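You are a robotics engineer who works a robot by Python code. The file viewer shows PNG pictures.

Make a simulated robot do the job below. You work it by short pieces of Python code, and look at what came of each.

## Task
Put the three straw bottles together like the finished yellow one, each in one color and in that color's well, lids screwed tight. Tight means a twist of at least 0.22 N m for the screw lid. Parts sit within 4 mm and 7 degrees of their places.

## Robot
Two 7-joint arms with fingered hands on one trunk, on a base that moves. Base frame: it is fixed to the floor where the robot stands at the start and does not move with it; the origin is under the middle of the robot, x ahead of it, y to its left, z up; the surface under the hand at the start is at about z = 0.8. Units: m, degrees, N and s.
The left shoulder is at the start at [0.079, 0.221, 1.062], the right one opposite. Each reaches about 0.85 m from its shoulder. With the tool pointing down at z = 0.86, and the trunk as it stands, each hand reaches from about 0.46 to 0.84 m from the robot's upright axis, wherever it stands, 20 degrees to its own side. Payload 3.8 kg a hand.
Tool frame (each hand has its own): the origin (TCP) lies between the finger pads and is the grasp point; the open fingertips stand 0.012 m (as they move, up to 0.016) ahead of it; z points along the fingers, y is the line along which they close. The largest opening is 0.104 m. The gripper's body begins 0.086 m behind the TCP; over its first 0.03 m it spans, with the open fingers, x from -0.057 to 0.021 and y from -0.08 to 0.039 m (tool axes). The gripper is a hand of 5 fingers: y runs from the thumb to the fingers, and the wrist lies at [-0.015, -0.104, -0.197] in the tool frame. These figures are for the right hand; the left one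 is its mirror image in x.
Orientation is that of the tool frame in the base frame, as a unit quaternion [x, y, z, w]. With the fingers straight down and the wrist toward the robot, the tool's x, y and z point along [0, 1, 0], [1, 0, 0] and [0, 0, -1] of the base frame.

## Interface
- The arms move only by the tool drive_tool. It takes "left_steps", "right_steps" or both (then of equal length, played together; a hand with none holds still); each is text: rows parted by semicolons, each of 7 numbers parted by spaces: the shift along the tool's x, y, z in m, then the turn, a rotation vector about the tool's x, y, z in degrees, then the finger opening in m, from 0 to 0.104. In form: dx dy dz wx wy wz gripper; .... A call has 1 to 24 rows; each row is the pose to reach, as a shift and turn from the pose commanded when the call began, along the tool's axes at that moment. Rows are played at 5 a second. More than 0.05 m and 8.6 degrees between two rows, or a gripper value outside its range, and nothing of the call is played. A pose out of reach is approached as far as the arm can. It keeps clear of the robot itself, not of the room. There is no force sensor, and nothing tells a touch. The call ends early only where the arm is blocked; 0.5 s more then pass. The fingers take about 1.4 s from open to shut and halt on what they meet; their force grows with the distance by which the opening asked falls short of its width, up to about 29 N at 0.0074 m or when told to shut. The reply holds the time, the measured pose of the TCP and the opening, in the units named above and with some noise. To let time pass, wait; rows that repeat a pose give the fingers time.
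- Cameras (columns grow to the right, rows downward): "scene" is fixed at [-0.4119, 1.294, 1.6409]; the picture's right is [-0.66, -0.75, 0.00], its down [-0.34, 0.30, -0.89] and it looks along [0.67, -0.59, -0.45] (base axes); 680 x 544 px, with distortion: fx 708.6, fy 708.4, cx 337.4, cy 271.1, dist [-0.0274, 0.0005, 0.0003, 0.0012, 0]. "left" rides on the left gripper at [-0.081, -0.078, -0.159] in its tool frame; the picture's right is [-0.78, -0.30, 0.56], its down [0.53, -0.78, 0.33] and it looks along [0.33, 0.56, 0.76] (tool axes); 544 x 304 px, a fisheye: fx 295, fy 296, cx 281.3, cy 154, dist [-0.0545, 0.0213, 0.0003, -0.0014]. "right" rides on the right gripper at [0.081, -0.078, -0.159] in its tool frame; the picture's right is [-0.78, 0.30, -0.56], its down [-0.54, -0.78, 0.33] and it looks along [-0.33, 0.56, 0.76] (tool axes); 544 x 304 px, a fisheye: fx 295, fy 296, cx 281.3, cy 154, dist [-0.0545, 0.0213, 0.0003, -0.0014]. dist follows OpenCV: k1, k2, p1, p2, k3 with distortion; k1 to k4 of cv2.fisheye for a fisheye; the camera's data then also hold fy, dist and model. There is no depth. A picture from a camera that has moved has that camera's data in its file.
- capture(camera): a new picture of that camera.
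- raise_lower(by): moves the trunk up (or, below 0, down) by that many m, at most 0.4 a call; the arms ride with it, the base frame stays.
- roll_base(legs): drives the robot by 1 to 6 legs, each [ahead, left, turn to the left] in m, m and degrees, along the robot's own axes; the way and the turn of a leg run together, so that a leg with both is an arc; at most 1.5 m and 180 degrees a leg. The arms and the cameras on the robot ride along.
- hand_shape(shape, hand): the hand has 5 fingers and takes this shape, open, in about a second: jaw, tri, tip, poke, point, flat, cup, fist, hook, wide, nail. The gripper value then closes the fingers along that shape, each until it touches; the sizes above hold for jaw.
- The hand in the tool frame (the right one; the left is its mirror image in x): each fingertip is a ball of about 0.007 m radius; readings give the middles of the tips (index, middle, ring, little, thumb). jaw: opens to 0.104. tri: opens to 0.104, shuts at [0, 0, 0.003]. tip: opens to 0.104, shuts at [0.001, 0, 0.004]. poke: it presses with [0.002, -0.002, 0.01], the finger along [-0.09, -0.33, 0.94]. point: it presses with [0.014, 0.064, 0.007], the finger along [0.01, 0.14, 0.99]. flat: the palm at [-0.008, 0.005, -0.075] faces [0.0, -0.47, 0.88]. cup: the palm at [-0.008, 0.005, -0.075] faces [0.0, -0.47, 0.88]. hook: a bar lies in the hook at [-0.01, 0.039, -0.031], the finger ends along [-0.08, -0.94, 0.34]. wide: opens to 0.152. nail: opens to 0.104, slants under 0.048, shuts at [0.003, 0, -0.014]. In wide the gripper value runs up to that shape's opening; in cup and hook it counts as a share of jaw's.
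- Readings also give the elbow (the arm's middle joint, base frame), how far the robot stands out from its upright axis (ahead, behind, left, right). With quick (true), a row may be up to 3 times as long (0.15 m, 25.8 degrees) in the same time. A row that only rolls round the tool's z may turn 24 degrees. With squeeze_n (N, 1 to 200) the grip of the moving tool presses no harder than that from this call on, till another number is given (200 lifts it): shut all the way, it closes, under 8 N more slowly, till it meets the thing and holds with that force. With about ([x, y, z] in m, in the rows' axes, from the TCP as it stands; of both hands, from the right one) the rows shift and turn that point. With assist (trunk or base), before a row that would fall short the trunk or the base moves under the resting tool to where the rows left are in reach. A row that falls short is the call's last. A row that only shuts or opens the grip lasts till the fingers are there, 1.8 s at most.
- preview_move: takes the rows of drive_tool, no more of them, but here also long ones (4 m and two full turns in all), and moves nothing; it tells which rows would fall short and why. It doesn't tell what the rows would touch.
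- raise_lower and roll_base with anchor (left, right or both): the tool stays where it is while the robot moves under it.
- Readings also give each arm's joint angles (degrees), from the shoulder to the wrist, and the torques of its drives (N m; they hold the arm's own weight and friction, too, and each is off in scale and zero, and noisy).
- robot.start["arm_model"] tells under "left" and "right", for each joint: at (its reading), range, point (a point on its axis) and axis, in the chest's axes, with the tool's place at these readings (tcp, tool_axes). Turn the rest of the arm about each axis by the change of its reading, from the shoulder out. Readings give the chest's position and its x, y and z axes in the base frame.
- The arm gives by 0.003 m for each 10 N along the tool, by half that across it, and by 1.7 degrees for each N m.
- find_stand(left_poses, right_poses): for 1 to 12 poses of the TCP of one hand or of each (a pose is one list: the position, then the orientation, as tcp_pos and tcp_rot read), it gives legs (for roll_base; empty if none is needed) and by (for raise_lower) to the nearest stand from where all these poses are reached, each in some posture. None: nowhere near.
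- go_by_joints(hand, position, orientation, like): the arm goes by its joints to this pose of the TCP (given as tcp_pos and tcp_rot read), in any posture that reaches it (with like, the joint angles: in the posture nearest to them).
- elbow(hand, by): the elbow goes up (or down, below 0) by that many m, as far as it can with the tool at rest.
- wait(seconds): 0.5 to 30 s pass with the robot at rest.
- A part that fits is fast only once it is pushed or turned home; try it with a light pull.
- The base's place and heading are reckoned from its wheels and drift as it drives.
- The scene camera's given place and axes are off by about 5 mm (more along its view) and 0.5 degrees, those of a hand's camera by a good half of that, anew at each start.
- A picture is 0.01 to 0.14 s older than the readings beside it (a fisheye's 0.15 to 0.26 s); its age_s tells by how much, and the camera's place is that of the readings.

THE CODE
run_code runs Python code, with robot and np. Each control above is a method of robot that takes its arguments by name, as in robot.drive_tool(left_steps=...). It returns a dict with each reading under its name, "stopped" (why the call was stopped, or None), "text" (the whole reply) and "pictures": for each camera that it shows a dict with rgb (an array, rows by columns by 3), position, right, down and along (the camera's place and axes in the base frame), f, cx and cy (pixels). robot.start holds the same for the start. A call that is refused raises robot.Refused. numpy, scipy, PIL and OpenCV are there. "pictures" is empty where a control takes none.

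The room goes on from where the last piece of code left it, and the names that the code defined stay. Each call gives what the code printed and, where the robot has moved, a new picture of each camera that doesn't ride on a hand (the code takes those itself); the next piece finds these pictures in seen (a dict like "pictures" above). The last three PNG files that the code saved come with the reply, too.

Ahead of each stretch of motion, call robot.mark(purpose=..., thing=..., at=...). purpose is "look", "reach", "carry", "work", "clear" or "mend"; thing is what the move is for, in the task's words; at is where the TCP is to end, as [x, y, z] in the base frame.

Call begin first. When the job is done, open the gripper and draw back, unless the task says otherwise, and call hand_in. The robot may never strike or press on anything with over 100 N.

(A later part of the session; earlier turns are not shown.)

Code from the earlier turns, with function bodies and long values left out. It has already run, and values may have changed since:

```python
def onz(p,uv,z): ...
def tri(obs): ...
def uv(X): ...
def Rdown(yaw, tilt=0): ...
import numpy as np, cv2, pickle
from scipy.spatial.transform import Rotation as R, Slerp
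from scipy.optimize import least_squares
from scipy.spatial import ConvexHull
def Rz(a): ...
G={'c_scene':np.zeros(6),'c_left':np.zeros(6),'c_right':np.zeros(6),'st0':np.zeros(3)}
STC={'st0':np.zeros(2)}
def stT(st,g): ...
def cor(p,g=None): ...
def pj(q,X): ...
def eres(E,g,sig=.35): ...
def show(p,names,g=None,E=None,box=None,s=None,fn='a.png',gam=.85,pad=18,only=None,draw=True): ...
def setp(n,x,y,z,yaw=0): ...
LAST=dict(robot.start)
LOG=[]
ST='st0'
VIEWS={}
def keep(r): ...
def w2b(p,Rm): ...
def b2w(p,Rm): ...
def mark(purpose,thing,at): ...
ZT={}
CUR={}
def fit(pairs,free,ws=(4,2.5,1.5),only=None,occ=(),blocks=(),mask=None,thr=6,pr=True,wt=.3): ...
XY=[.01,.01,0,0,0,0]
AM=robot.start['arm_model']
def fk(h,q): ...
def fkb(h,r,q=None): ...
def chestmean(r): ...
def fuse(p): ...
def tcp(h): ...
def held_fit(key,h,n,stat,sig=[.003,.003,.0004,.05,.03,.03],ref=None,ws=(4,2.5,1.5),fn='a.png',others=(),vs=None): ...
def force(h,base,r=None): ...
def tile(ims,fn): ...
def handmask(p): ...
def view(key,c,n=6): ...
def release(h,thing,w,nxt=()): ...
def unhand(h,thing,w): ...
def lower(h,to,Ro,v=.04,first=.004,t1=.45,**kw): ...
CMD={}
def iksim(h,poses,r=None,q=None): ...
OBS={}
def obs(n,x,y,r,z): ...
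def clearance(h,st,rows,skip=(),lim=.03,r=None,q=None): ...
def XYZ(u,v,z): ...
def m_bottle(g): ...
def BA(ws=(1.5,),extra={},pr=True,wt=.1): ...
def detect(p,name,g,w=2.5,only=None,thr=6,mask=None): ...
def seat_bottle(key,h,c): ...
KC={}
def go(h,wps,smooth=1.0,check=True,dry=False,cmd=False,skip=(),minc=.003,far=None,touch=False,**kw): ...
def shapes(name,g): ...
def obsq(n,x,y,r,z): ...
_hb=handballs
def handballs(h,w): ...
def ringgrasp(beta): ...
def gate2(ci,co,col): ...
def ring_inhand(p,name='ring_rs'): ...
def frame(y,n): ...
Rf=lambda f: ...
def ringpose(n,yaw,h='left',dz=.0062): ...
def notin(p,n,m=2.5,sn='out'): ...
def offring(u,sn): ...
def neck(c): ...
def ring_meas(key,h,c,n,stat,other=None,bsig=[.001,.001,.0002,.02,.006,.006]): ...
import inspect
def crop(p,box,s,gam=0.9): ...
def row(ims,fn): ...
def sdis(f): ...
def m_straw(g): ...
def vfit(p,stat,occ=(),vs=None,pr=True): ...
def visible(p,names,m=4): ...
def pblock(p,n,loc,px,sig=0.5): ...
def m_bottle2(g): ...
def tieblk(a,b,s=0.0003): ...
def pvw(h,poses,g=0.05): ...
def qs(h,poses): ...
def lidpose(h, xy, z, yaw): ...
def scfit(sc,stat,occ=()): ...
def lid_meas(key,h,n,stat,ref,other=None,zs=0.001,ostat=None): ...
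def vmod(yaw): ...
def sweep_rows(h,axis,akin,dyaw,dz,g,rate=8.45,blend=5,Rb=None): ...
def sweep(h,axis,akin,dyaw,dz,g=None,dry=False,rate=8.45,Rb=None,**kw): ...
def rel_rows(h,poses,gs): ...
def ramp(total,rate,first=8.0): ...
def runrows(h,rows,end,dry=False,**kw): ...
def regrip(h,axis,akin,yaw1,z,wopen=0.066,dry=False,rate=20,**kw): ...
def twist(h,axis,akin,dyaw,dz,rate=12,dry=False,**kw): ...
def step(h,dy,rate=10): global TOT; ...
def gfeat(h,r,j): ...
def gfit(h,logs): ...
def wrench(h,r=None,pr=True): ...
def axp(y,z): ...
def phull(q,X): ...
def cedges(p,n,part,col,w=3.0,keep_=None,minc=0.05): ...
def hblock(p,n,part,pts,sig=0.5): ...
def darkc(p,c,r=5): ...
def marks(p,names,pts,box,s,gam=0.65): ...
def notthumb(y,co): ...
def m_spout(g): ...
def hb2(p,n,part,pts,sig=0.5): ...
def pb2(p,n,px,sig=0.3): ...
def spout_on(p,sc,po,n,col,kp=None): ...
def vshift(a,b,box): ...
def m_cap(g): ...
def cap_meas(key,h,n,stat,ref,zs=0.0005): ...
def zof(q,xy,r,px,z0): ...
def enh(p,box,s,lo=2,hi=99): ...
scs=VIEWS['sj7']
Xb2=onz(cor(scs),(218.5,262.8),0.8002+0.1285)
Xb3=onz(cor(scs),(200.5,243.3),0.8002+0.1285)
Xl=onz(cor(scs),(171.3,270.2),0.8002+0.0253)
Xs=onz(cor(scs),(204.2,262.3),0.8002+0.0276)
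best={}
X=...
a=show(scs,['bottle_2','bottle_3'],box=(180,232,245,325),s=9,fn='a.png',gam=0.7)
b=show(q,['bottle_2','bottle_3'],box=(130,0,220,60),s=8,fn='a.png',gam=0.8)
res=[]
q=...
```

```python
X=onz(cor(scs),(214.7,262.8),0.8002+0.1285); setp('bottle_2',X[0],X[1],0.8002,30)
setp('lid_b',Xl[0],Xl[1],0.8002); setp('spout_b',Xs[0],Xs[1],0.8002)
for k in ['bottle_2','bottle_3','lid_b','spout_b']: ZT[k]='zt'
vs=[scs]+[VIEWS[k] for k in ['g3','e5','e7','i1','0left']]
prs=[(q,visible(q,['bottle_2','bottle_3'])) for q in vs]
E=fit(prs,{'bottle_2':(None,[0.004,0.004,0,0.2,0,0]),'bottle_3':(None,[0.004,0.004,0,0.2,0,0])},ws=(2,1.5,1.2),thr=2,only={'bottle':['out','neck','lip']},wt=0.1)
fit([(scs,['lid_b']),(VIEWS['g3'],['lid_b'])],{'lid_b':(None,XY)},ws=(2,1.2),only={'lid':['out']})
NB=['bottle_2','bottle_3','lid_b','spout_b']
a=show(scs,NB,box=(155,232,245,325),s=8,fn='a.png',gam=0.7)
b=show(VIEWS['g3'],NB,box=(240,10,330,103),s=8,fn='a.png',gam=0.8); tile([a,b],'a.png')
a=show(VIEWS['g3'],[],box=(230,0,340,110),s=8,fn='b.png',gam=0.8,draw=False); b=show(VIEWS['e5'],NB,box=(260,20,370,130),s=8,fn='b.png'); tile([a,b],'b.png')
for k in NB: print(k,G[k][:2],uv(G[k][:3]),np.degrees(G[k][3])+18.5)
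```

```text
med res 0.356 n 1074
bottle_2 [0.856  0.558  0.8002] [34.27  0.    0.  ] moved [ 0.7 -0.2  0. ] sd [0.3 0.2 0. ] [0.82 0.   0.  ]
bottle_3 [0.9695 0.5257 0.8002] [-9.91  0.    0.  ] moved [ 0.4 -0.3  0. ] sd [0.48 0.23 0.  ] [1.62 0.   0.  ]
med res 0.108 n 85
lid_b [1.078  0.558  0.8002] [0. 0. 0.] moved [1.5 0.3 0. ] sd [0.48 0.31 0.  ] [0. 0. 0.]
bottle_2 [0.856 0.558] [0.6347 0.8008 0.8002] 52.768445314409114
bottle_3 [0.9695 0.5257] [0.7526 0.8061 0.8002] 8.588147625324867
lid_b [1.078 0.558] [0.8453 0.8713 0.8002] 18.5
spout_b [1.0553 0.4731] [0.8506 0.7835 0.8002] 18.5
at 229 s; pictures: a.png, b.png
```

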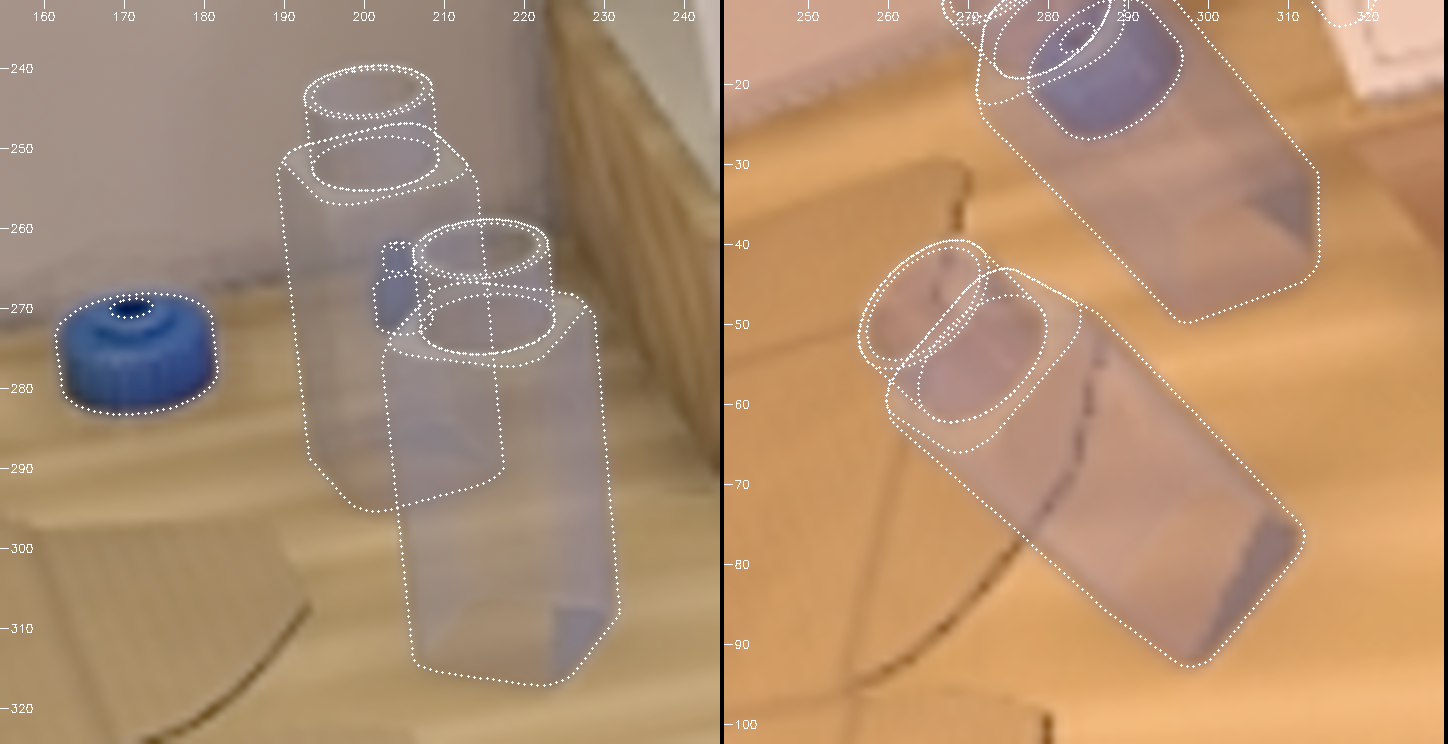

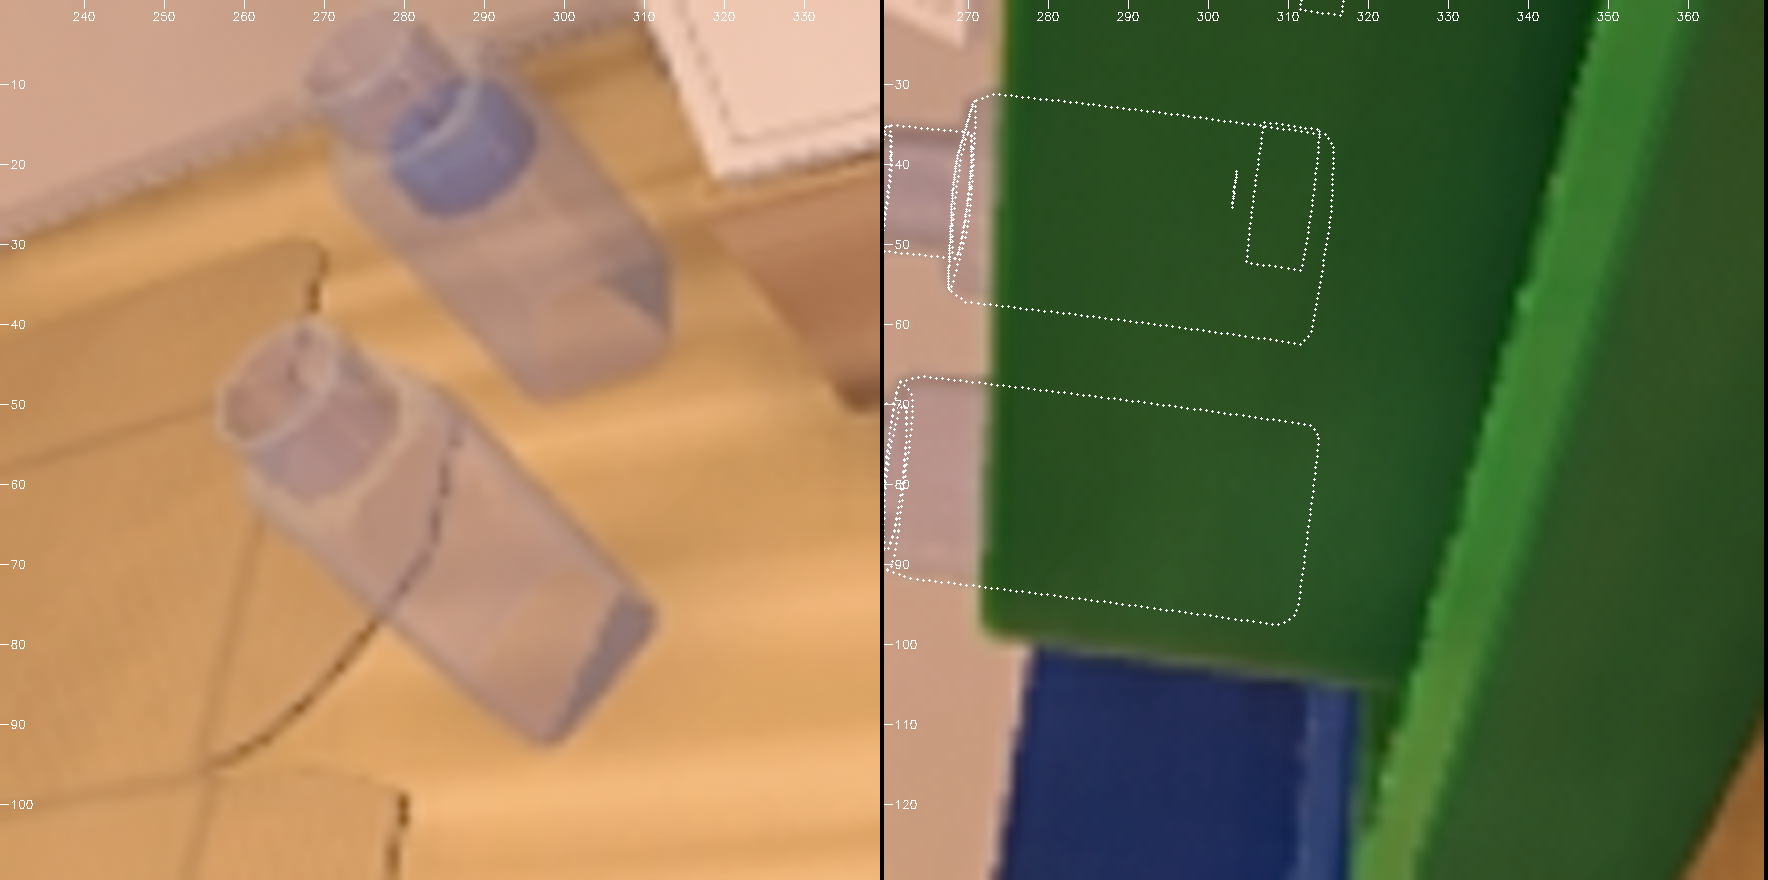

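```python
q=cor(VIEWS['g3'])
for px in [(232,28.5),(250,21.5),(268,14.5)]: print('wall g3',uv(onz(q,px,0.8002)))
for px in [(157,272.3),(185,268.5),(100,280.5)]: print('wall sc',uv(onz(cor(scs),px,0.8002)))
print('box front-left foot',uv(onz(cor(scs),(245.8,292.3),0.8002)),uv(onz(q,(337,51),0.8002)))
X,e=tri([(q,(319.5,22)),(cor(scs),(246.8,258))]); print('card corner low left',uv(X),e)
X,e=tri([(cor(VIEWS['j7']),(80,14.5)),(cor(scs),(223.2,135.5))]); print('card corner top left',uv(X),e)
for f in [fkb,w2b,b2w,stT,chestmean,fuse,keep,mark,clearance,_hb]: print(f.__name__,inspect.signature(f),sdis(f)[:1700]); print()
print(STC,ST)
```

```text
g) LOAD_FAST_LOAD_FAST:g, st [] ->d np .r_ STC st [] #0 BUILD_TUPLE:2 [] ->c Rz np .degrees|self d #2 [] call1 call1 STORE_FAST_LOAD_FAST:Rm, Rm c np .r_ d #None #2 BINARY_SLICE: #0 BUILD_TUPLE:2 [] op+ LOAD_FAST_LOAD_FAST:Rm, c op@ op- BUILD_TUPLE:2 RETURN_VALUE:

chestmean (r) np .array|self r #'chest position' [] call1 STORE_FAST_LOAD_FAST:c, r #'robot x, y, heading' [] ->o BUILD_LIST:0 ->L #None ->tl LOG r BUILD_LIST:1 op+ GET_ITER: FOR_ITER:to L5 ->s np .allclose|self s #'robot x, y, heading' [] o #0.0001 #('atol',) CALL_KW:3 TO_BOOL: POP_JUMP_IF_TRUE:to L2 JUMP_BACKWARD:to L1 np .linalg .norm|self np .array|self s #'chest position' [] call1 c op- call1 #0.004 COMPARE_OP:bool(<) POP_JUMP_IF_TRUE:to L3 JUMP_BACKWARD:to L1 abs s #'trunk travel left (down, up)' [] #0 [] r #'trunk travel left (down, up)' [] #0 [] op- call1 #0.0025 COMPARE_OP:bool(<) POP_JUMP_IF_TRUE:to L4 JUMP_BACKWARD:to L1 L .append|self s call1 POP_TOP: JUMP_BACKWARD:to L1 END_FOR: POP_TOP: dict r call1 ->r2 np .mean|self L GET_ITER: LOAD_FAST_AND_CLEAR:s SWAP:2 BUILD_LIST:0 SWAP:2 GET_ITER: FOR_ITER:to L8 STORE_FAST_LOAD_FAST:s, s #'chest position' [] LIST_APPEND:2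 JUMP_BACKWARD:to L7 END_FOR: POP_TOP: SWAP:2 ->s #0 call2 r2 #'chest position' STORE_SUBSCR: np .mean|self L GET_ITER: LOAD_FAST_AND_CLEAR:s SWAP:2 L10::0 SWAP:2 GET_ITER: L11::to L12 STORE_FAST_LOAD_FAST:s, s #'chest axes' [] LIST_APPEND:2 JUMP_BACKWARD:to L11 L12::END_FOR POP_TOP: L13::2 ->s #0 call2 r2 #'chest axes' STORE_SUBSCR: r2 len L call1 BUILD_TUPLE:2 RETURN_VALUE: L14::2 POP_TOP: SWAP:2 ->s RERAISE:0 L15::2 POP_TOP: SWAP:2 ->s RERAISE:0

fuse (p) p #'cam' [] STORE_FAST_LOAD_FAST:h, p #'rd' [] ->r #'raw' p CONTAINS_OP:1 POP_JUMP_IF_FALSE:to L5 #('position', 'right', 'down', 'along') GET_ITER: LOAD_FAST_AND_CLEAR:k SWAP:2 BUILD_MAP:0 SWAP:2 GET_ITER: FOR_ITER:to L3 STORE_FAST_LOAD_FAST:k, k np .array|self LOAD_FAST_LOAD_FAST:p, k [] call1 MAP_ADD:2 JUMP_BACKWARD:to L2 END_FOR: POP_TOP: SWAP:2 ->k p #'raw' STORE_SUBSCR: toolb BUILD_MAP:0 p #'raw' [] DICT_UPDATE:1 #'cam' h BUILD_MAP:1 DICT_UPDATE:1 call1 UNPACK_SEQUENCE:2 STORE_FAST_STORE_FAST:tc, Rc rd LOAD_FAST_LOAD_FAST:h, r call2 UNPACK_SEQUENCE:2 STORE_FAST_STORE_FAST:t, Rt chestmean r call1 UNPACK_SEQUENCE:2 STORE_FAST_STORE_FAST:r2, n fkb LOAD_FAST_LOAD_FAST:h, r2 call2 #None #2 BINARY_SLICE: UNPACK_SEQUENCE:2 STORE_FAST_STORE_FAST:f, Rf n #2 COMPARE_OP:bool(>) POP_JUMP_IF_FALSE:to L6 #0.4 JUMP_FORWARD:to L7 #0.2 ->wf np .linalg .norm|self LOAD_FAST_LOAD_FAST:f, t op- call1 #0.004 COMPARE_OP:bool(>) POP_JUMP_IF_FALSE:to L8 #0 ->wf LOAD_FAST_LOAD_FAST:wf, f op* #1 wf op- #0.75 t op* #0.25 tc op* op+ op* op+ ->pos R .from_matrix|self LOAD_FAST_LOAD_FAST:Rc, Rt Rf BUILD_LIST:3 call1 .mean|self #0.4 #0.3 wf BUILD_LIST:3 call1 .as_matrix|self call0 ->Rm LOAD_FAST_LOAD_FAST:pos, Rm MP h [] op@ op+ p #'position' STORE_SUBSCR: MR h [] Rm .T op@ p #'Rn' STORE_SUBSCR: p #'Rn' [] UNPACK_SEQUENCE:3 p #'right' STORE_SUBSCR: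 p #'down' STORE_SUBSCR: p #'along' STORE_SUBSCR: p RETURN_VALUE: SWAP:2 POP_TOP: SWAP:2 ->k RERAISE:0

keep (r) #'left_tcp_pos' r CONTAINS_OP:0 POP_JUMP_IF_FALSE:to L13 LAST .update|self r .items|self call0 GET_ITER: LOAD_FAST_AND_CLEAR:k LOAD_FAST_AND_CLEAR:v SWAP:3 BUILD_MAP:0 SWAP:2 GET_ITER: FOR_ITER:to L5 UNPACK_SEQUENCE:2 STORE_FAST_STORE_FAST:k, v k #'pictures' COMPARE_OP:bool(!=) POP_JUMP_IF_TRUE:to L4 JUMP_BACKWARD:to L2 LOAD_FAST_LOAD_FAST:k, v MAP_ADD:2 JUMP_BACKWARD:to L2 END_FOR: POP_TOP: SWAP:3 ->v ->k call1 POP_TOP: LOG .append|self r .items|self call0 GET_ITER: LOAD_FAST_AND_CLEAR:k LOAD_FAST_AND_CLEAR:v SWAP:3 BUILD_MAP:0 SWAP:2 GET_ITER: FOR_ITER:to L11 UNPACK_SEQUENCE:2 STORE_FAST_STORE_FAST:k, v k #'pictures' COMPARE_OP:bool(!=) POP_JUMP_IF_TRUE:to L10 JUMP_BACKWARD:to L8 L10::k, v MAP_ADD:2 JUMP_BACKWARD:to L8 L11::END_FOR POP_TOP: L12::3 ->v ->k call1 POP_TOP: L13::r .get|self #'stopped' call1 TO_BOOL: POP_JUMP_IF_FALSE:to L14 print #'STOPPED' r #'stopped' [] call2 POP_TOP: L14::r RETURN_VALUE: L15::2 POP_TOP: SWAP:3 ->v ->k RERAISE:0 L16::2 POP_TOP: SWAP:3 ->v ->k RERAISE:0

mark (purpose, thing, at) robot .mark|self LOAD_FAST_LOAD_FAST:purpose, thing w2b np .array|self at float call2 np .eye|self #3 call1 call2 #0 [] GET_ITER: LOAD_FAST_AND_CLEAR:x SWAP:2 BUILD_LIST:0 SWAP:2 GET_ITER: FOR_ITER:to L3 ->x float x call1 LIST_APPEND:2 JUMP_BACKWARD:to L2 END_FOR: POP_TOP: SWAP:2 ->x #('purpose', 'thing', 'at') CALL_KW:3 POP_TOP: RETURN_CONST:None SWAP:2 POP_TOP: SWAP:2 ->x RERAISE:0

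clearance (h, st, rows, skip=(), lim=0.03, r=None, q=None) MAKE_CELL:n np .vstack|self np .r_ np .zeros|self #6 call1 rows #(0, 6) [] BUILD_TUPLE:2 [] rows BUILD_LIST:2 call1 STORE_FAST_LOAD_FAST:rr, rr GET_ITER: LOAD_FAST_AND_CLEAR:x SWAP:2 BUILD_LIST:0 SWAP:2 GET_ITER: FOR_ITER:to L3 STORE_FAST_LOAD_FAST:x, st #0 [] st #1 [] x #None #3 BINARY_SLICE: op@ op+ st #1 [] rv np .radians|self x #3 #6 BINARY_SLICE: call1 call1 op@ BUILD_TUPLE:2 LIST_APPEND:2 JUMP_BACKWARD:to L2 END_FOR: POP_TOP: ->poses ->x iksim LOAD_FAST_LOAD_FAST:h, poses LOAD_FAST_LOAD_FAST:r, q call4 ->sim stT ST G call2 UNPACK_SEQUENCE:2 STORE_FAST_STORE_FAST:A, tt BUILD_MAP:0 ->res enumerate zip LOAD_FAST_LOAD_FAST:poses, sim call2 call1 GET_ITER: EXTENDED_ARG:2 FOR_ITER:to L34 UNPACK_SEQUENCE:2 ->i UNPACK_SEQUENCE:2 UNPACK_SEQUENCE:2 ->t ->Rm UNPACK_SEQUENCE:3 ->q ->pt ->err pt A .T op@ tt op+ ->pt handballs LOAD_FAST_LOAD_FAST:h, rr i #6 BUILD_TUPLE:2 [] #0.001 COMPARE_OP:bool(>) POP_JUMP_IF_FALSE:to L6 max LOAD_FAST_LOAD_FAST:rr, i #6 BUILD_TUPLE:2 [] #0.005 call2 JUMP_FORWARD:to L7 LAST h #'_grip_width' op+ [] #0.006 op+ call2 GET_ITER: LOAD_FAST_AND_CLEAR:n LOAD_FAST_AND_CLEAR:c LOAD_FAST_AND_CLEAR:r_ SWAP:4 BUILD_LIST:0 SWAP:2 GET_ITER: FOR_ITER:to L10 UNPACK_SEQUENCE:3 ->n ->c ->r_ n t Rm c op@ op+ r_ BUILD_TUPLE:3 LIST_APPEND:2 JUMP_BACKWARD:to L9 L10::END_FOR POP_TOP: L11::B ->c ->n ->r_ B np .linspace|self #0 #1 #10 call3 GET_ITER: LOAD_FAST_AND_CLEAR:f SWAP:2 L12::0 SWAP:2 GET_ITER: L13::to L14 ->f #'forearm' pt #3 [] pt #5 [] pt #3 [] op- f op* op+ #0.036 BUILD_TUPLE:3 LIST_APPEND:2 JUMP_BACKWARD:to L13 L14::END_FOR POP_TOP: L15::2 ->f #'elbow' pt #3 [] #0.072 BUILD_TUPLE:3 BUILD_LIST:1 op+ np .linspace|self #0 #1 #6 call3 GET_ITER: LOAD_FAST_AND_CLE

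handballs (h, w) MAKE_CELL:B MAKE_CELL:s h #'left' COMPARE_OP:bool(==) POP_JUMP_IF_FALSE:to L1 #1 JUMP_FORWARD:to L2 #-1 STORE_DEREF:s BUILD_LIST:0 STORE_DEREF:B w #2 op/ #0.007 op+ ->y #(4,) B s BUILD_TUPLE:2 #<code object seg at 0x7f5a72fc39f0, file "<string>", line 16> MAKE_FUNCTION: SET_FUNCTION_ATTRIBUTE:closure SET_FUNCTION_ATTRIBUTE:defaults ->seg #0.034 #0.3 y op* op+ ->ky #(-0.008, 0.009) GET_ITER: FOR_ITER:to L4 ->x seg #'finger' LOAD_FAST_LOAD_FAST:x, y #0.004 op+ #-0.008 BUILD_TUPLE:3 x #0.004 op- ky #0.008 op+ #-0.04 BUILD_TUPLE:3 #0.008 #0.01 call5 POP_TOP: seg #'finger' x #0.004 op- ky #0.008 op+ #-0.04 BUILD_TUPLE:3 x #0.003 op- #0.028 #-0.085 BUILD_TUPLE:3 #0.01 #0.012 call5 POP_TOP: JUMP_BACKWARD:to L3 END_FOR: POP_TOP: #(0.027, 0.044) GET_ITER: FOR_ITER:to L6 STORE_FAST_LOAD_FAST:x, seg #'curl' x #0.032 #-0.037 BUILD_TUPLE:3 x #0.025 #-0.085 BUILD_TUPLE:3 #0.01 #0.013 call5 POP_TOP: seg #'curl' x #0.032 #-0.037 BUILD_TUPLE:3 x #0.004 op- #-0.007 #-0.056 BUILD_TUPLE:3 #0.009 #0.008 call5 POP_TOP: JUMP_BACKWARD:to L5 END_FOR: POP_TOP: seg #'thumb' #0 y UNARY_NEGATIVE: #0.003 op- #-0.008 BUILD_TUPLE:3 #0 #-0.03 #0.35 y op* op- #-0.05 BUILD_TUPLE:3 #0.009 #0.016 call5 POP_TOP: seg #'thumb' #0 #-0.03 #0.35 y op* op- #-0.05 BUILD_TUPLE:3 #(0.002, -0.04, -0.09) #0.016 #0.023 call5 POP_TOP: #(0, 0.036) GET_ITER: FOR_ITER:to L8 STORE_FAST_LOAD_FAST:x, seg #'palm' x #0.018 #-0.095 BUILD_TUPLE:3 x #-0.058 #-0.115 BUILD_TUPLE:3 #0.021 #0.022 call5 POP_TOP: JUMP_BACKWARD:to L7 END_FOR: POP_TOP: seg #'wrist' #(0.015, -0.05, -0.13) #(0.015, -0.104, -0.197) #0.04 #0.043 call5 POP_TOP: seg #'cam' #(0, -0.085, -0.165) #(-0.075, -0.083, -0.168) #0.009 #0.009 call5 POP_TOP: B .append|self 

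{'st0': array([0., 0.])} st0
at 229 s; pictures: none, as the robot has not moved
```

```python
for px in [(232,28.5),(250,21.5),(268,14.5)]: print('wall g3',uv(onz(q,px,0.8002)))
for px in [(157,272.3),(185,268.5),(100,280.5)]: print('wall sc',uv(onz(cor(scs),px,0.8002)))
print('box front-left foot',uv(onz(cor(scs),(245.8,292.3),0.8002)),uv(onz(q,(337,51),0.8002)))
X,e=tri([(q,(319.5,22)),(cor(scs),(246.8,258))]); print('card corner low left',uv(X),e)
X,e=tri([(cor(VIEWS['j7']),(80,14.5)),(cor(scs),(223.2,135.5))]); print('card corner top left',uv(X),e)
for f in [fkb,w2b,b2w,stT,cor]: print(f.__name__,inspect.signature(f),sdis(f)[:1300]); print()
print([(r['chest position'],r['chest axes'][0],r['trunk travel left (down, up)']) for r in (LOG[0],LOG[-1])])
```

```text
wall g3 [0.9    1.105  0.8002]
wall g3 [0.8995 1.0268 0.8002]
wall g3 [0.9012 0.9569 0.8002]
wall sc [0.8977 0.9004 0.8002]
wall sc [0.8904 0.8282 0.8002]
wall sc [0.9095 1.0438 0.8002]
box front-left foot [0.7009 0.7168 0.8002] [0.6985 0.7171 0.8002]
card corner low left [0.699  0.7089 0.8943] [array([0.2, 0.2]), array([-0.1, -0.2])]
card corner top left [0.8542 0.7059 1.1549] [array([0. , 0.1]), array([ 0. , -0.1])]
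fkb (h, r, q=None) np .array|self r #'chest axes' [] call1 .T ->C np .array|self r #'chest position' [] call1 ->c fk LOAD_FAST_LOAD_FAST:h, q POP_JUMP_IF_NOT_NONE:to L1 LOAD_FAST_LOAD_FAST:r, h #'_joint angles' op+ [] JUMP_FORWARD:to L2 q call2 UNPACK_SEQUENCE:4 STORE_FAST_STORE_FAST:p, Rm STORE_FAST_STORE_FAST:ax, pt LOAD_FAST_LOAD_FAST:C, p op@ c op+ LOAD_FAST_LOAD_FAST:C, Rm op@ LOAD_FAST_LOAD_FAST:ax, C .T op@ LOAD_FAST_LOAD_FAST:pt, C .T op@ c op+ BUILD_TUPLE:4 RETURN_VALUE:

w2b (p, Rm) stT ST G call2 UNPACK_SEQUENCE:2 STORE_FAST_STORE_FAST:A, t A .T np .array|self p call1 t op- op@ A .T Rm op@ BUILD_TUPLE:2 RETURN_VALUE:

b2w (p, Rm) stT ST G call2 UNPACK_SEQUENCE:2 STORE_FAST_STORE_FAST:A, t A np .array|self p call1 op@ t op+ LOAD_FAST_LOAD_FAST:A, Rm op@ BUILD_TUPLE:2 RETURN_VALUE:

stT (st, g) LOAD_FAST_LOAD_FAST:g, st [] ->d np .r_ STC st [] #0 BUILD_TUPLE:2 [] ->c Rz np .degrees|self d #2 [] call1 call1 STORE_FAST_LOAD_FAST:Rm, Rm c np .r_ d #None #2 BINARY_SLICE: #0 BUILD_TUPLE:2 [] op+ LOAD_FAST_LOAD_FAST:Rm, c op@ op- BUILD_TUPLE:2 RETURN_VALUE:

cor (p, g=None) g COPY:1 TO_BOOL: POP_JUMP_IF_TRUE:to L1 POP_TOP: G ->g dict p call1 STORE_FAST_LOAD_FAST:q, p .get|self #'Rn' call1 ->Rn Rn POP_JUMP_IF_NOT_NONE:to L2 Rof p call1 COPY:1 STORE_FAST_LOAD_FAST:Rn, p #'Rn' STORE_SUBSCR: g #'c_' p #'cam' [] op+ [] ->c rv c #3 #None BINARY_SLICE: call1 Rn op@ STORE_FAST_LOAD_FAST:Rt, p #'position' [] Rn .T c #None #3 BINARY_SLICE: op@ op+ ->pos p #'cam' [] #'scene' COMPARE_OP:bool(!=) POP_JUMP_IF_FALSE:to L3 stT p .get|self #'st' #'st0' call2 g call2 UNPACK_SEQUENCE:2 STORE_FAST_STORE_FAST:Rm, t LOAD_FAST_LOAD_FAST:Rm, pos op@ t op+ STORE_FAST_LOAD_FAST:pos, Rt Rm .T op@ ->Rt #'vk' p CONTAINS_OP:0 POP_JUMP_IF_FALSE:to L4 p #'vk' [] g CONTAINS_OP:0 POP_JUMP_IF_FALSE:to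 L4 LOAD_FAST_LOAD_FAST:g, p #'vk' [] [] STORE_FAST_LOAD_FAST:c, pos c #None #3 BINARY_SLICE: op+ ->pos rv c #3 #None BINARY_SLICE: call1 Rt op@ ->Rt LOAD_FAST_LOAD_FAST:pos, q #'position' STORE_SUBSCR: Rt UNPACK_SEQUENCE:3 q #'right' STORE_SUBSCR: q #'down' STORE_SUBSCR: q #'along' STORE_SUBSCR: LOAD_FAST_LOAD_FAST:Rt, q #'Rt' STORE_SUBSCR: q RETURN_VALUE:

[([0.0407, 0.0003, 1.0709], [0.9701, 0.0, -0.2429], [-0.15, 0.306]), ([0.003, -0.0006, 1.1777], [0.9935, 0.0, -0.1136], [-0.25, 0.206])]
at 229 s; pictures: none, as the robot has not moved
```

```python
print(AM['right']['range'], AM['right']['at'])
rng=np.random.default_rng(0)
# find the mirror map of the joints
ql=np.array([60,60,-52,90,60,-70,30.])
pl,Rl,_,_=fk('left',ql); Mi=np.diag([1,-1,1.])
import itertools
bestm=[]
for sg in itertools.product([1,-1],repeat=7):
    pr2,Rr,_,_=fk('right',ql*np.array(sg)); bestm.append((np.linalg.norm(pr2-Mi@pl)+np.linalg.norm(Rr[:,1:]-Mi@Rl[:,1:]),sg))
print(sorted(bestm)[:3])
print(LAST['right_joint angles'],LAST['right_elbow'])
```

```text
[[-66.0, 170.0], [-23.0, 147.0], [-147.0, 147.0], [2.0, 144.0], [-164.0, 164.0], [-115.0, 115.0], [-172.0, 172.0]] [134.89, 14.21, -78.22, 103.19, -93.53, 101.31, -92.01]
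[(np.float64(0.0006123178077139086), (1, 1, 1, 1, 1, 1, 1)), (np.float64(0.44831338353869543), (1, -1, -1, 1, -1, 1, -1)), (np.float64(1.0384053182608437), (1, 1, 1, 1, 1, 1, -1))]
[124.2, 13.9, -79.7, 98.9, -97.7, 99.3, -96.4] [0.2985, -0.2632, 1.3089]
at 229 s; pictures: none, as the robot has not moved
```

```python
TY=-18.5
def chest_of(dz):  # dz: raise from the start height
    x=0.0407-0.377*dz+ (0 if dz>=0 else 0); z=1.0709+1.068*dz; a=np.radians(14.06-75.4*dz)
    return np.array([x,0,z]),np.array([[np.cos(a),0,-np.sin(a)],[0,1,0],[np.sin(a),0,np.cos(a)]])
def vr(u,v,hd,dz):
    c,Cx=chest_of(dz); Rb=Rz(hd+TY); b=XYZ(u,v,0)
    c,Cm=w2b(b+Rb@c,Rb@Cx.T)
    r=dict(LAST); r['chest position']=c; r['chest axes']=Cm.T; return r
LIM=np.array(AM['left']['range'])
def ikbest(h,r,t,Rm,q0,w3=0.02):
    tb,Rb=w2b(np.array(t,float),Rm); q0=np.array(q0,float)
    def f(q):
        p_,Rq,_,_=fkb(h,r,q); m=np.maximum(0,np.maximum(q-(LIM[:,1]-8),LIM[:,0]+8-q))
        return np.r_[(p_-tb)*1000,np.degrees(R.from_matrix(Rq@Rb.T).as_rotvec())*3,w3*(q[2]-q0[2]),0.003*(q-q0),0.1*m]
    s=least_squares(f,np.clip(q0,LIM[:,0]+1,LIM[:,1]-1),bounds=(LIM[:,0],LIM[:,1]),x_scale=10,max_nfev=40)
    return s.x,np.linalg.norm(s.fun[:6])
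QN=np.array([60,60,-52,90,60,-70,30.])
def veval(h,r,poses,q0=QN,pr=True):
    q=np.array(q0,float); out=[]
    for nm,t,Rm in poses:
        q,e=ikbest(h,r,t,Rm,np.r_[q[:2],q0[2],q[3:]]); out.append((nm,q,e))
        if pr: print('  ',h,nm,q.round(0).astype(int),'ERR %.0f'%e if e>1.5 else '')
    return out
def RT(y): return Rdown(y+TY)
WB=G['well_b'][:3].copy(); WG=G['well_g'][:3].copy()
def at(X,z): return np.r_[X[0],X[1],z]
for st in [(-0.05,0.27,10,0.1),(-0.10,0.30,0,0.1),(-0.03,0.18,15,0.1)]:
    print(st); r=vr(*st)
    veval('left',r,[('blue %d'%y,at(WB,0.945),RT(y)) for y in [0,50,90,110,50,0,-50,-90,-110,-125]])
    veval('left',r,[('straw2 low',at(G['straw_2'],0.935),RT(0)),('straw3 high',at(G['straw_3'],1.08),RT(-10))])
    veval('right',r,[('green 0',at(WG,0.91),RT(0)),('blue 0',at(WB,0.91),RT(0)),('blue -90',at(WB,0.914),RT(-90)),('blue 0',at(WB,0.91),RT(0)),('green 90',at(WG,0.91),RT(90)),('straw3 high',at(G['straw_3'],1.08),RT(10))])
```

```text
(-0.05, 0.27, 10, 0.1)
   left blue 0 [ 53  65 -52 140  46 -80  57] 
   left blue 50 [  87   49  -87  133   50 -110  117] 
   left blue 90 [ 110   35 -109  117   82 -110  159] 
   left blue 110 [ 125   24 -126  109  105  -98  172] 
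   left blue 50 [  87   49  -87  133   50 -110  117] 
   left blue 0 [ 54  66 -53 140  46 -80  57] 
   left blue -50 [ 56  71 -52 127  86 -60 -11] 
   left blue -90 [ 60  59 -52 110 105 -80 -56] 
   left blue -110 [ 62  51 -52 102 108 -94 -72] 
   left blue -125 [  64   45  -52   97  107 -104  -83] 
   left straw2 low [ 79   0 -64  52  38 -68  38] 
   left straw3 high [ 94 -12 -52  39  42 -76  22] 
   right green 0 [  73   12  -84  114   32 -109   99] 
   right blue 0 [  68   -6  -79   94   23 -109   92] 
   right blue -90 [  93  -23  -96   52   87 -115  172] ERR 23
   right blue 0 [  69   -6  -80   94   24 -109   93] 
   right green 90 [ 49  21 -52 111  59 -80 -13] 
   right straw3 high [ 85  20 -52  73  43 -89  37] 
(-0.1, 0.3, 0, 0.1)
   left blue 0 [ 54  69 -52 137  46 -81  63] 
   left blue 50 [  88   53  -88  129   52 -111  120] 
   left blue 90 [ 110   39 -110  113   84 -111  161] 
   left blue 110 [ 128   27 -132  104  108  -96  172] 
   left blue 50 [  89   53  -88  129   52 -110  120] 
   left blue 0 [ 54  69 -53 137  46 -80  63] 
   left blue -50 [ 55  77 -52 126  85 -56  -5] 
   left blue -90 [ 60  65 -52 109 107 -75 -54] 
   left blue -110 [ 62  58 -52 101 109 -89 -71] 
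   left blue -125 [  64   52  -52   96  109 -100  -82] 
   left straw2 low [ 80   2 -57  41  34 -66  35] 
   left straw3 high [103 -15 -52  11  46 -67  15] 
   right green 0 [  71    8  -80  105   29 -101   85] 
   right blue 0 [  51  -16  -65   86    1 -103   66] 
   right blue -90 [  89  -23  -90   56   73 -113  165] ERR 43
   right blue 0 [  59  -13  -71   86   11 -103   73] 
   right green 90 [ 53  10 -51  95  64 -82 -28] 
   right straw3 high [ 95  -2 -52  33  44 -74  19] 
(-0.03, 0.18, 15, 0.1)
   left blue 0 [ 53  78 -51 136  57 -65  44] 
   left blue 50 [  60   58  -59  134   38 -108   94] 
   left blue 90 [ 106   47 -105  121   71 -111  146] 
   left blue 110 [ 111   41 -111  112   85 -111  163] 
   left blue 50 [  61   59  -60  134   39 -108   95] 
   left blue 0 [ 54  79 -52 136  57 -64  44] 
   left blue -50 [ 56  76 -52 119  99 -60 -30] 
   left blue -90 [ 61  62 -52 102 110 -86 -69] 
   left blue -110 [  64   54  -52   95  110 -100  -84] 
   left blue -125 [  69   50  -58   91  110 -108  -96] 
   left straw2 low [ 77   8 -63  60  42 -68  32] 
   left straw3 high [ 90  -2 -52  52  47 -79  19] 
   right green 0 [  78    0  -87  100   36 -109  105] 
   right blue 0 [  69  -19  -78   74   21 -107   93] 
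   right blue -90 [  88  -23  -87   51   77 -112  172] ERR 61
   right blue 0 [  70  -19  -79   74   22 -106   93] 
   right green 90 [ 48   9 -53 104  49 -82  -8] 
   right straw3 high [ 84  15 -51  72  37 -93  44]
at 229 s; pictures: none, as the robot has not moved
```

```python
B2=G['bottle_2'][:3].copy(); B3=G['bottle_3'][:3].copy(); y2=np.degrees(G['bottle_2'][3])-TY; y3=np.degrees(G['bottle_3'][3])-TY
LEGS=[(0.33,0.72),(0.33,-0.67)]
for st in [(0.0,0.58,10,0.1),(0.0,0.58,20,0.1),(0.0,0.58,0,0.05),(0.0,0.58,10,0.05),(0.03,0.50,10,0.05),(0.03,0.50,20,0.05),(-0.02,0.68,0,0.0),(0.0,0.58,10,0.0)]:
    print(st,'leg gap %.3f'%(np.hypot(st[0]-0.33,st[1]-0.72)-0.025-0.32)); r=vr(*st)
    veval('right',r,[('b2 hover',at(B2,0.97),RT(y2)),('b2',at(B2,0.895),RT(y2))])
    veval('left',r,[('b3 hover',at(B3,0.97),RT(y3)),('b3',at(B3,0.895),RT(y3))])
print(LAST['stands out'], LOG[0]['stands out'])
```

```text
(0.0, 0.58, 10, 0.1) leg gap 0.013
   right b2 hover [ 85  -7 -60  37  60 -62  -5] 
   right b2 [ 77 -11 -52  32  51 -56 -10] 
   left b3 hover [ 93  -5 -64  11  54 -52  17] ERR 14
   left b3 [ 85  -5 -55  11  42 -45  18] ERR 18
(0.0, 0.58, 20, 0.1) leg gap 0.013
   right b2 hover [ 83  14 -66  60  63 -64   8] 
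   right b2 [ 70  10 -52  57  48 -62   2] 
   left b3 hover [ 92 -14 -73  11  59 -44  19] ERR 41
   left b3 [ 84 -15 -58  11  40 -38  20] ERR 46
(0.0, 0.58, 0, 0.05) leg gap 0.013
   right b2 hover [105 -23 -89  20  99 -56 -11] ERR 6
   right b2 [ 97 -23 -89  20  94 -50 -12] ERR 6
   left b3 hover [ 90  22 -52  49  42 -75  28] 
   left b3 [ 82  22 -52  50  39 -68  30] 
(0.0, 0.58, 10, 0.05) leg gap 0.013
   right b2 hover [ 96  -2 -68  47  69 -66   3] 
   right b2 [ 81  -5 -53  48  49 -66  -1] 
   left b3 hover [100  -6 -42  11  34 -61  14] ERR 3
   left b3 [ 94  -6 -51  11  40 -54  16] ERR 2
(0.03, 0.5, 10, 0.05) leg gap 0.027
   right b2 hover [ 99 -20 -66  25  67 -62   1] 
   right b2 [ 90 -20 -65  27  60 -57   1] 
   left b3 hover [ 92  15 -52  40  46 -70  17] 
   left b3 [ 85  15 -52  41  43 -64  19] 
(0.03, 0.5, 20, 0.05) leg gap 0.027
   right b2 hover [ 94   3 -68  54  62 -68  15] 
   right b2 [ 79  -1 -53  55  43 -68  10] 
   left b3 hover [100  -9 -39  11  36 -58   6] ERR 12
   left b3 [ 93  -9 -47  11  41 -51   7] ERR 12
(-0.02, 0.68, 0, 0.0) leg gap 0.007
   right b2 hover [107  -1 -73  48  84 -68  -5] 
   right b2 [ 89  -4 -53  53  58 -72  -7] 
   left b3 hover [103   8 -56  39  42 -78  33] 
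   left b3 [ 93  10 -52  45  34 -75  35] 
(0.0, 0.58, 10, 0.0) leg gap 0.013
   right b2 hover [ 99  -2 -56  52  60 -76   5] 
   right b2 [ 88  -2 -52  57  51 -73   4] 
   left b3 hover [105   1 -52  27  44 -72  20] 
   left b3 [ 95   4 -52  36  39 -69  24] 
[0.561, 0.316, 0.57, 0.321] [0.501, 0.316, 0.518, 0.321]
at 229 s; pictures: none, as the robot has not moved
```

```python
q=VIEWS['h8']
show(q,[],box=(320,0,500,160),s=6,fn='a.png',draw=False,gam=0.6)
show(scs,[],box=(500,300,680,544),s=4.5,fn='b.png',draw=False,gam=0.5)
for px in [(339.5,62),(352,92),(380,112),(420,124),(450,122),(467,95),(467,40)]:
    print(px,[onz(cor(q),px,z)[:2].round(3).tolist() for z in (0.2,0.28)])
for px in [(415,135),(447,137),(433,144),(463,112)]: print('wheel',px,onz(cor(q),px,0.08)[:2].round(3))
```

```text
(339.5, 62) [[0.142, -0.266], [0.169, -0.194]]
(352, 92) [[0.229, -0.118], [0.248, -0.059]]
(380, 112) [[0.237, 0.034], [0.255, 0.08]]
(420, 124) [[0.194, 0.186], [0.216, 0.218]]
(450, 122) [[0.129, 0.27], [0.157, 0.295]]
(467, 95) [[0.01, 0.269], [0.048, 0.294]]
(467, 40) [[-0.204, 0.156], [-0.147, 0.192]]
wheel (415, 135) [0.207 0.147]
wheel (447, 137) [0.143 0.256]
wheel (433, 144) [0.196 0.227]
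wheel (463, 112) [0.023 0.254]
at 229 s; pictures: a.png, b.png
```

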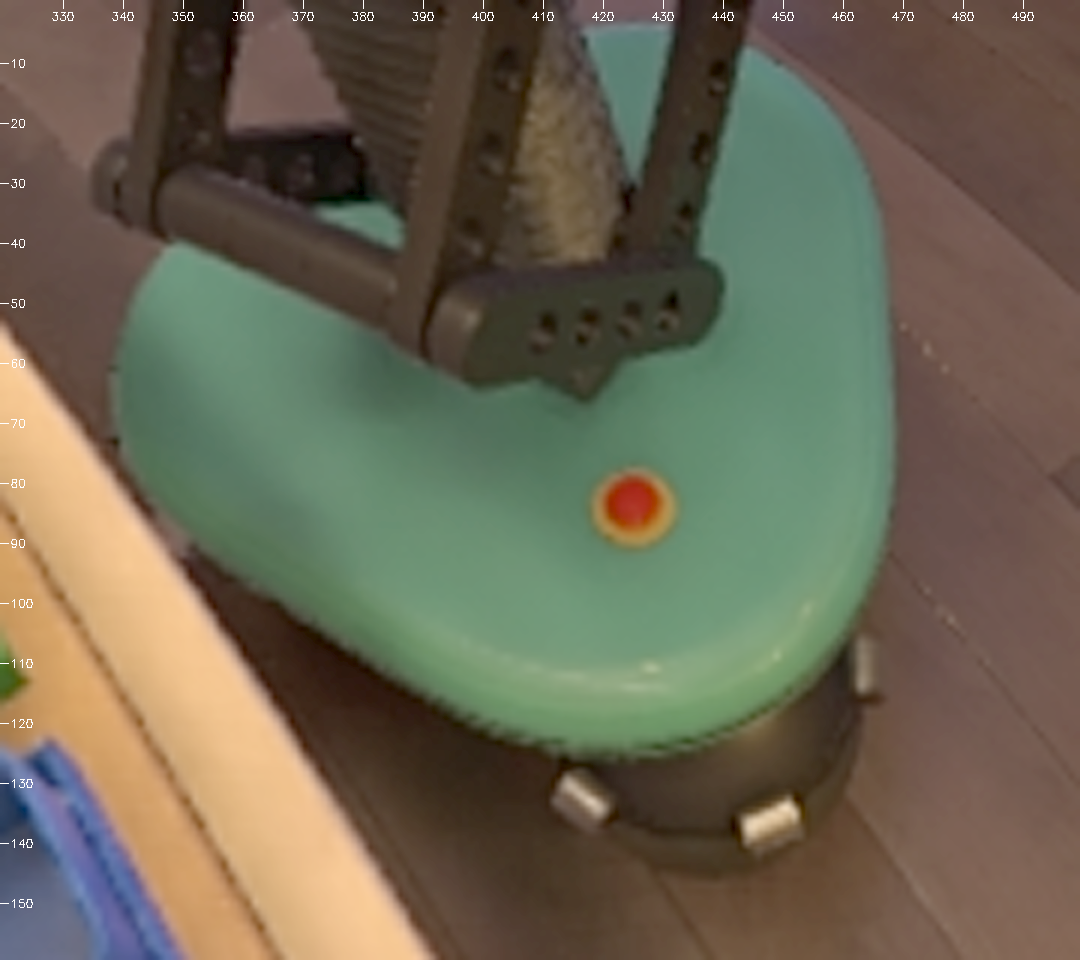

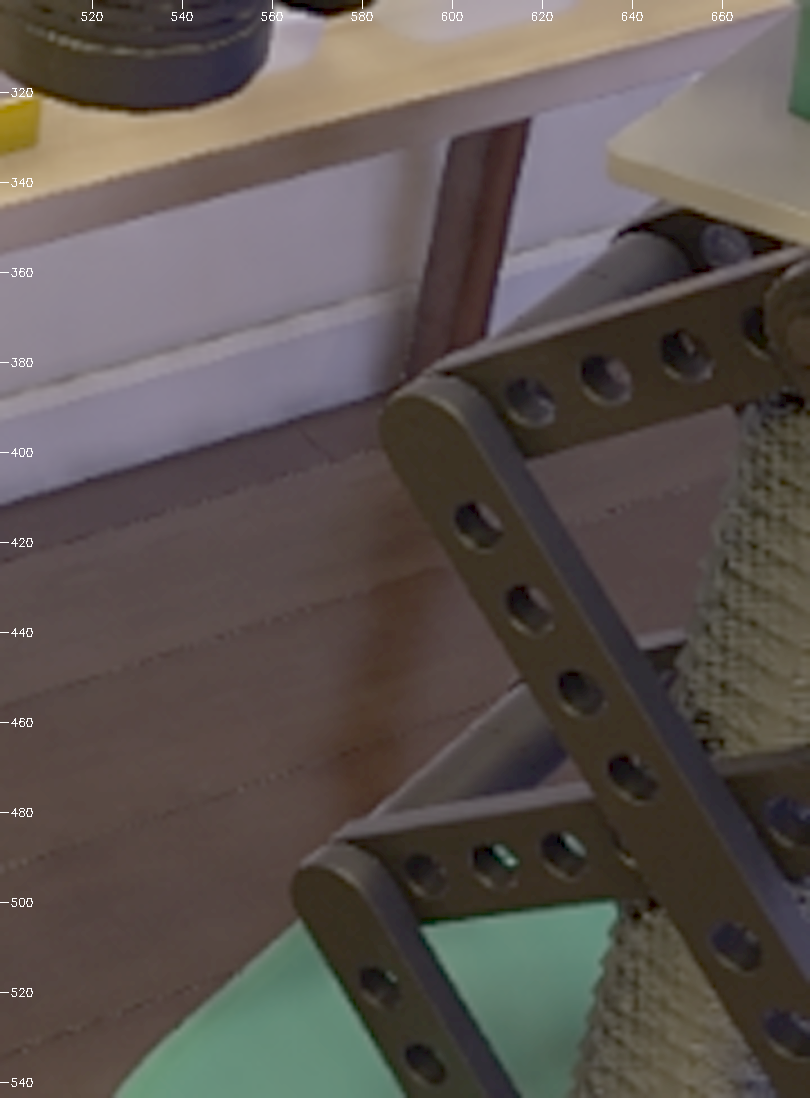

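```python
c=cor(scs)
for px in [(584,395),(564,497),(635,335)]:
    X=onz(c,px,0.5); d=X-c['position']
    print(px,[(c['position']+d*(y-c['position'][1])/d[1]).round(3).tolist() for y in (0.08,0.12)])
BO=np.array([(0.24,0),(0.238,0.1),(0.225,0.17),(0.2,0.235),(0.15,0.28),(0.08,0.29),(0,0.275),(-0.2,0.16),(-0.31,0.07)]); BO=np.vstack([BO,(BO*[1,-1])[::-1]])
def leggap(u,v,hd):
    P=BO@Rz(hd)[:2,:2].T+[u,v]; eq=ConvexHull(P).equations
    return min((eq[:,:2]@np.array([lu+a,lv+b])+eq[:,2]).max() for lu,lv in LEGS for a in(-0.027,0.027) for b in (-0.027,0.027))
for st in [(0.03,0.62,5,0.1),(0.03,0.62,0,0.1),(0.03,0.66,0,0.1),(0.03,0.68,3,0.1),(0.03,0.62,5,0.05)]:
    print(st,'leg gap %.3f'%leggap(*st[:3])); r=vr(*st)
    veval('right',r,[('b2 hover',at(B2,0.97),RT(y2)),('b2',at(B2,0.895),RT(y2))])
    veval('left',r,[('b3 hover',at(B3,0.97),RT(y3)),('b3',at(B3,0.895),RT(y3))])
```

```text
(584, 395) [[0.171, 0.08, 0.704], [0.152, 0.12, 0.735]]
(564, 497) [[0.172, 0.08, 0.406], [0.152, 0.12, 0.447]]
(635, 335) [[0.091, 0.08, 0.895], [0.074, 0.12, 0.919]]
(0.03, 0.62, 5, 0.1) leg gap 0.039
   right b2 hover [ 84  -1 -67  54  64 -64   2] 
   right b2 [ 69  -5 -53  51  47 -63  -5] 
   left b3 hover [ 81  10 -53  45  36 -70  31] 
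   left b3 [ 75   9 -52  42  32 -62  31] 
(0.03, 0.62, 0, 0.1) leg gap 0.034
   right b2 hover [ 86 -10 -68  44  67 -61  -3] 
   right b2 [ 73 -15 -53  40  48 -60 -10] 
   left b3 hover [ 78  21 -52  56  37 -73  35] 
   left b3 [ 72  19 -52  53  33 -66  35] 
(0.03, 0.66, 0, 0.1) leg gap 0.034
   right b2 hover [ 81  -3 -61  55  61 -66  -3] 
   right b2 [ 69  -6 -52  52  49 -63  -9] 
   left b3 hover [ 79  16 -53  54  34 -74  37] 
   left b3 [ 72  14 -52  51  30 -67  38] 
(0.03, 0.68, 3, 0.1) leg gap 0.033
   right b2 hover [ 78   6 -61  64  61 -68   0] 
   right b2 [ 67   2 -52  62  50 -65  -6] 
   left b3 hover [ 81   7 -53  46  32 -72  36] 
   left b3 [ 75   5 -52  42  28 -65  37] 
(0.03, 0.62, 5, 0.05) leg gap 0.039
   right b2 hover [ 96   3 -73  61  72 -66   8] 
   right b2 [ 76  -2 -53  62  48 -70   1] 
   left b3 hover [ 88  14 -52  54  38 -78  33] 
   left b3 [ 80  14 -52  55  34 -72  34]
at 229 s; pictures: none, as the robot has not moved
```

```python
for k in [k for k in OBS if k.startswith('box')]: OBS.pop(k)
i=0
for v in np.arange(0.29,0.70,0.04).tolist()+[0.692]:
    for u,z,r_ in [(0.724,0.89,0.025),(0.77,0.89,0.025),(0.82,0.89,0.025),(0.87,0.89,0.025)]:
        X=XYZ(u,min(v,0.692),0); obs('box%d'%i,X[0],X[1],r_,z); i+=1
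for v in np.arange(0.30,0.70,0.03).tolist()+[0.696]:
    for u in np.arange(0.712,0.86,0.02):
        X=XYZ(u,v,0); obs('card%d'%i,X[0],X[1],0.013,0.894+(u+0.005-0.699)*1.68); i+=1
for v in np.arange(-0.9,1.3,0.05):
    X=XYZ(0.90+0.25,v,0); obs('wall%d'%i,X[0],X[1],0.2515,2.0); i+=1
for k in ['bottle_2','bottle_3']: obs(k,G[k][0],G[k][1],0.031,0.903); obs(k+'_neck',G[k][0],G[k][1],0.019,0.929)
obs('lid_b',G['lid_b'][0],G['lid_b'][1],0.025,0.826); obs('spout_b',G['spout_b'][0],G['spout_b'][1],0.009,0.828)
def basepose():
    x,y,hd=LAST['robot x, y, heading']; p_,Rm=b2w(np.array([x,y,0]),Rz(hd)); a=uv(p_)
    return a[0],a[1],np.degrees(np.arctan2(Rm[1,0],Rm[0,0]))-TY
def leg_to(frm,to):
    d=Rz(-frm[2])[:2,:2]@(np.array(to[:2])-frm[:2]); th=to[2]-frm[2]
    s=np.sinc(np.radians(th)/2/np.pi); a=Rz(-th/2)[:2,:2]@d/s
    return [float(a[0]),float(a[1]),float(th)]
def path_check(frm,leg):
    out=[]
    for f in np.linspace(0,1,21):
        th=leg[2]*f; d=Rz(frm[2]+th/2)[:2,:2]@np.array(leg[:2])*f*np.sinc(np.radians(th)/2/np.pi); u,v=frm[0]+d[0],frm[1]+d[1]; hd=frm[2]+th
        knee=max((Rz(hd)[:2,:2]@np.array([0.172,s*0.13]))[0] for s in(1,-1))+u
        out.append((leggap(u,v,hd),0.254-knee))
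    return np.min(out,0).round(3)
NST=[0]
def roll(*stands,dry=False,**kw):
    global ST
    cur=np.array(basepose()); legs=[]
    for s in stands:
        l=leg_to(cur,s); print('leg',np.round(l,3),'gaps (legs, table edge)',path_check(cur,l)); legs.append(l); cur=np.array(s,float)
    if dry: return
    r=keep(robot.roll_base(legs=legs,**kw))
    NST[0]+=1; new='st%d'%NST[0]; A,t=stT(ST,G); c=np.array(LAST['robot x, y, heading'][:2],float)
    STC[new]=c; G[new]=np.r_[(A@np.r_[c,0]+t)[:2]-c,np.arctan2(A[1,0],A[0,0])]; ST=new
    KC.clear(); CMD.clear(); CUR.clear()
    print('now at',np.round(basepose(),3),'clock',LAST['clock'],r.get('stopped'))
    return r
p0,R0=tcp('left')
mark('clear','clear cap',p0+[0,0,0.075])
go('left',[(p0+[0,0,0.035],None,None,0.1),(p0+[0,0,0.075],Rdown(-18),0.076,0.14)],skip=('cap_rr','bottle_r'),touch=True)
SA=(0.03,0.63,3)
roll(SA,dry=True)
sc=view('sk0','scene')
show(sc,[],box=(325,262,390,372),s=8,fn='a.png',draw=False,gam=0.7);
```

```text
clear: {} elbow end [0.082 0.511 1.173] q [ 63.  88. -43.  95.  97. -67. -11.] ikerr 0.0002
left t=230.6 tcp [0.4964 0.4526 1.05  ] yaw -18.02 tilt [-0.22  0.06] grip 0.0748 q [58.5, 87.2, -38.6, 95.8, 96.2, -67.3, -10.8] tq [9.36, 7.34, 8.0, 0.37, 0.2, 0.7, -0.05]
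   actual-aim uvz mm [-0.7 -0.7  0.4] deg [-0.01  0.23 -0.02] | actual-cmd [-0.2  0.1  0.4] [-0.19  0.09 -0.09] elbow [0.0838, 0.5128, 1.1716]
leg [  0.148   0.614 -15.3  ] gaps (legs, table edge) [0.037 0.045]
at 231 s; pictures: scene, a.png
```

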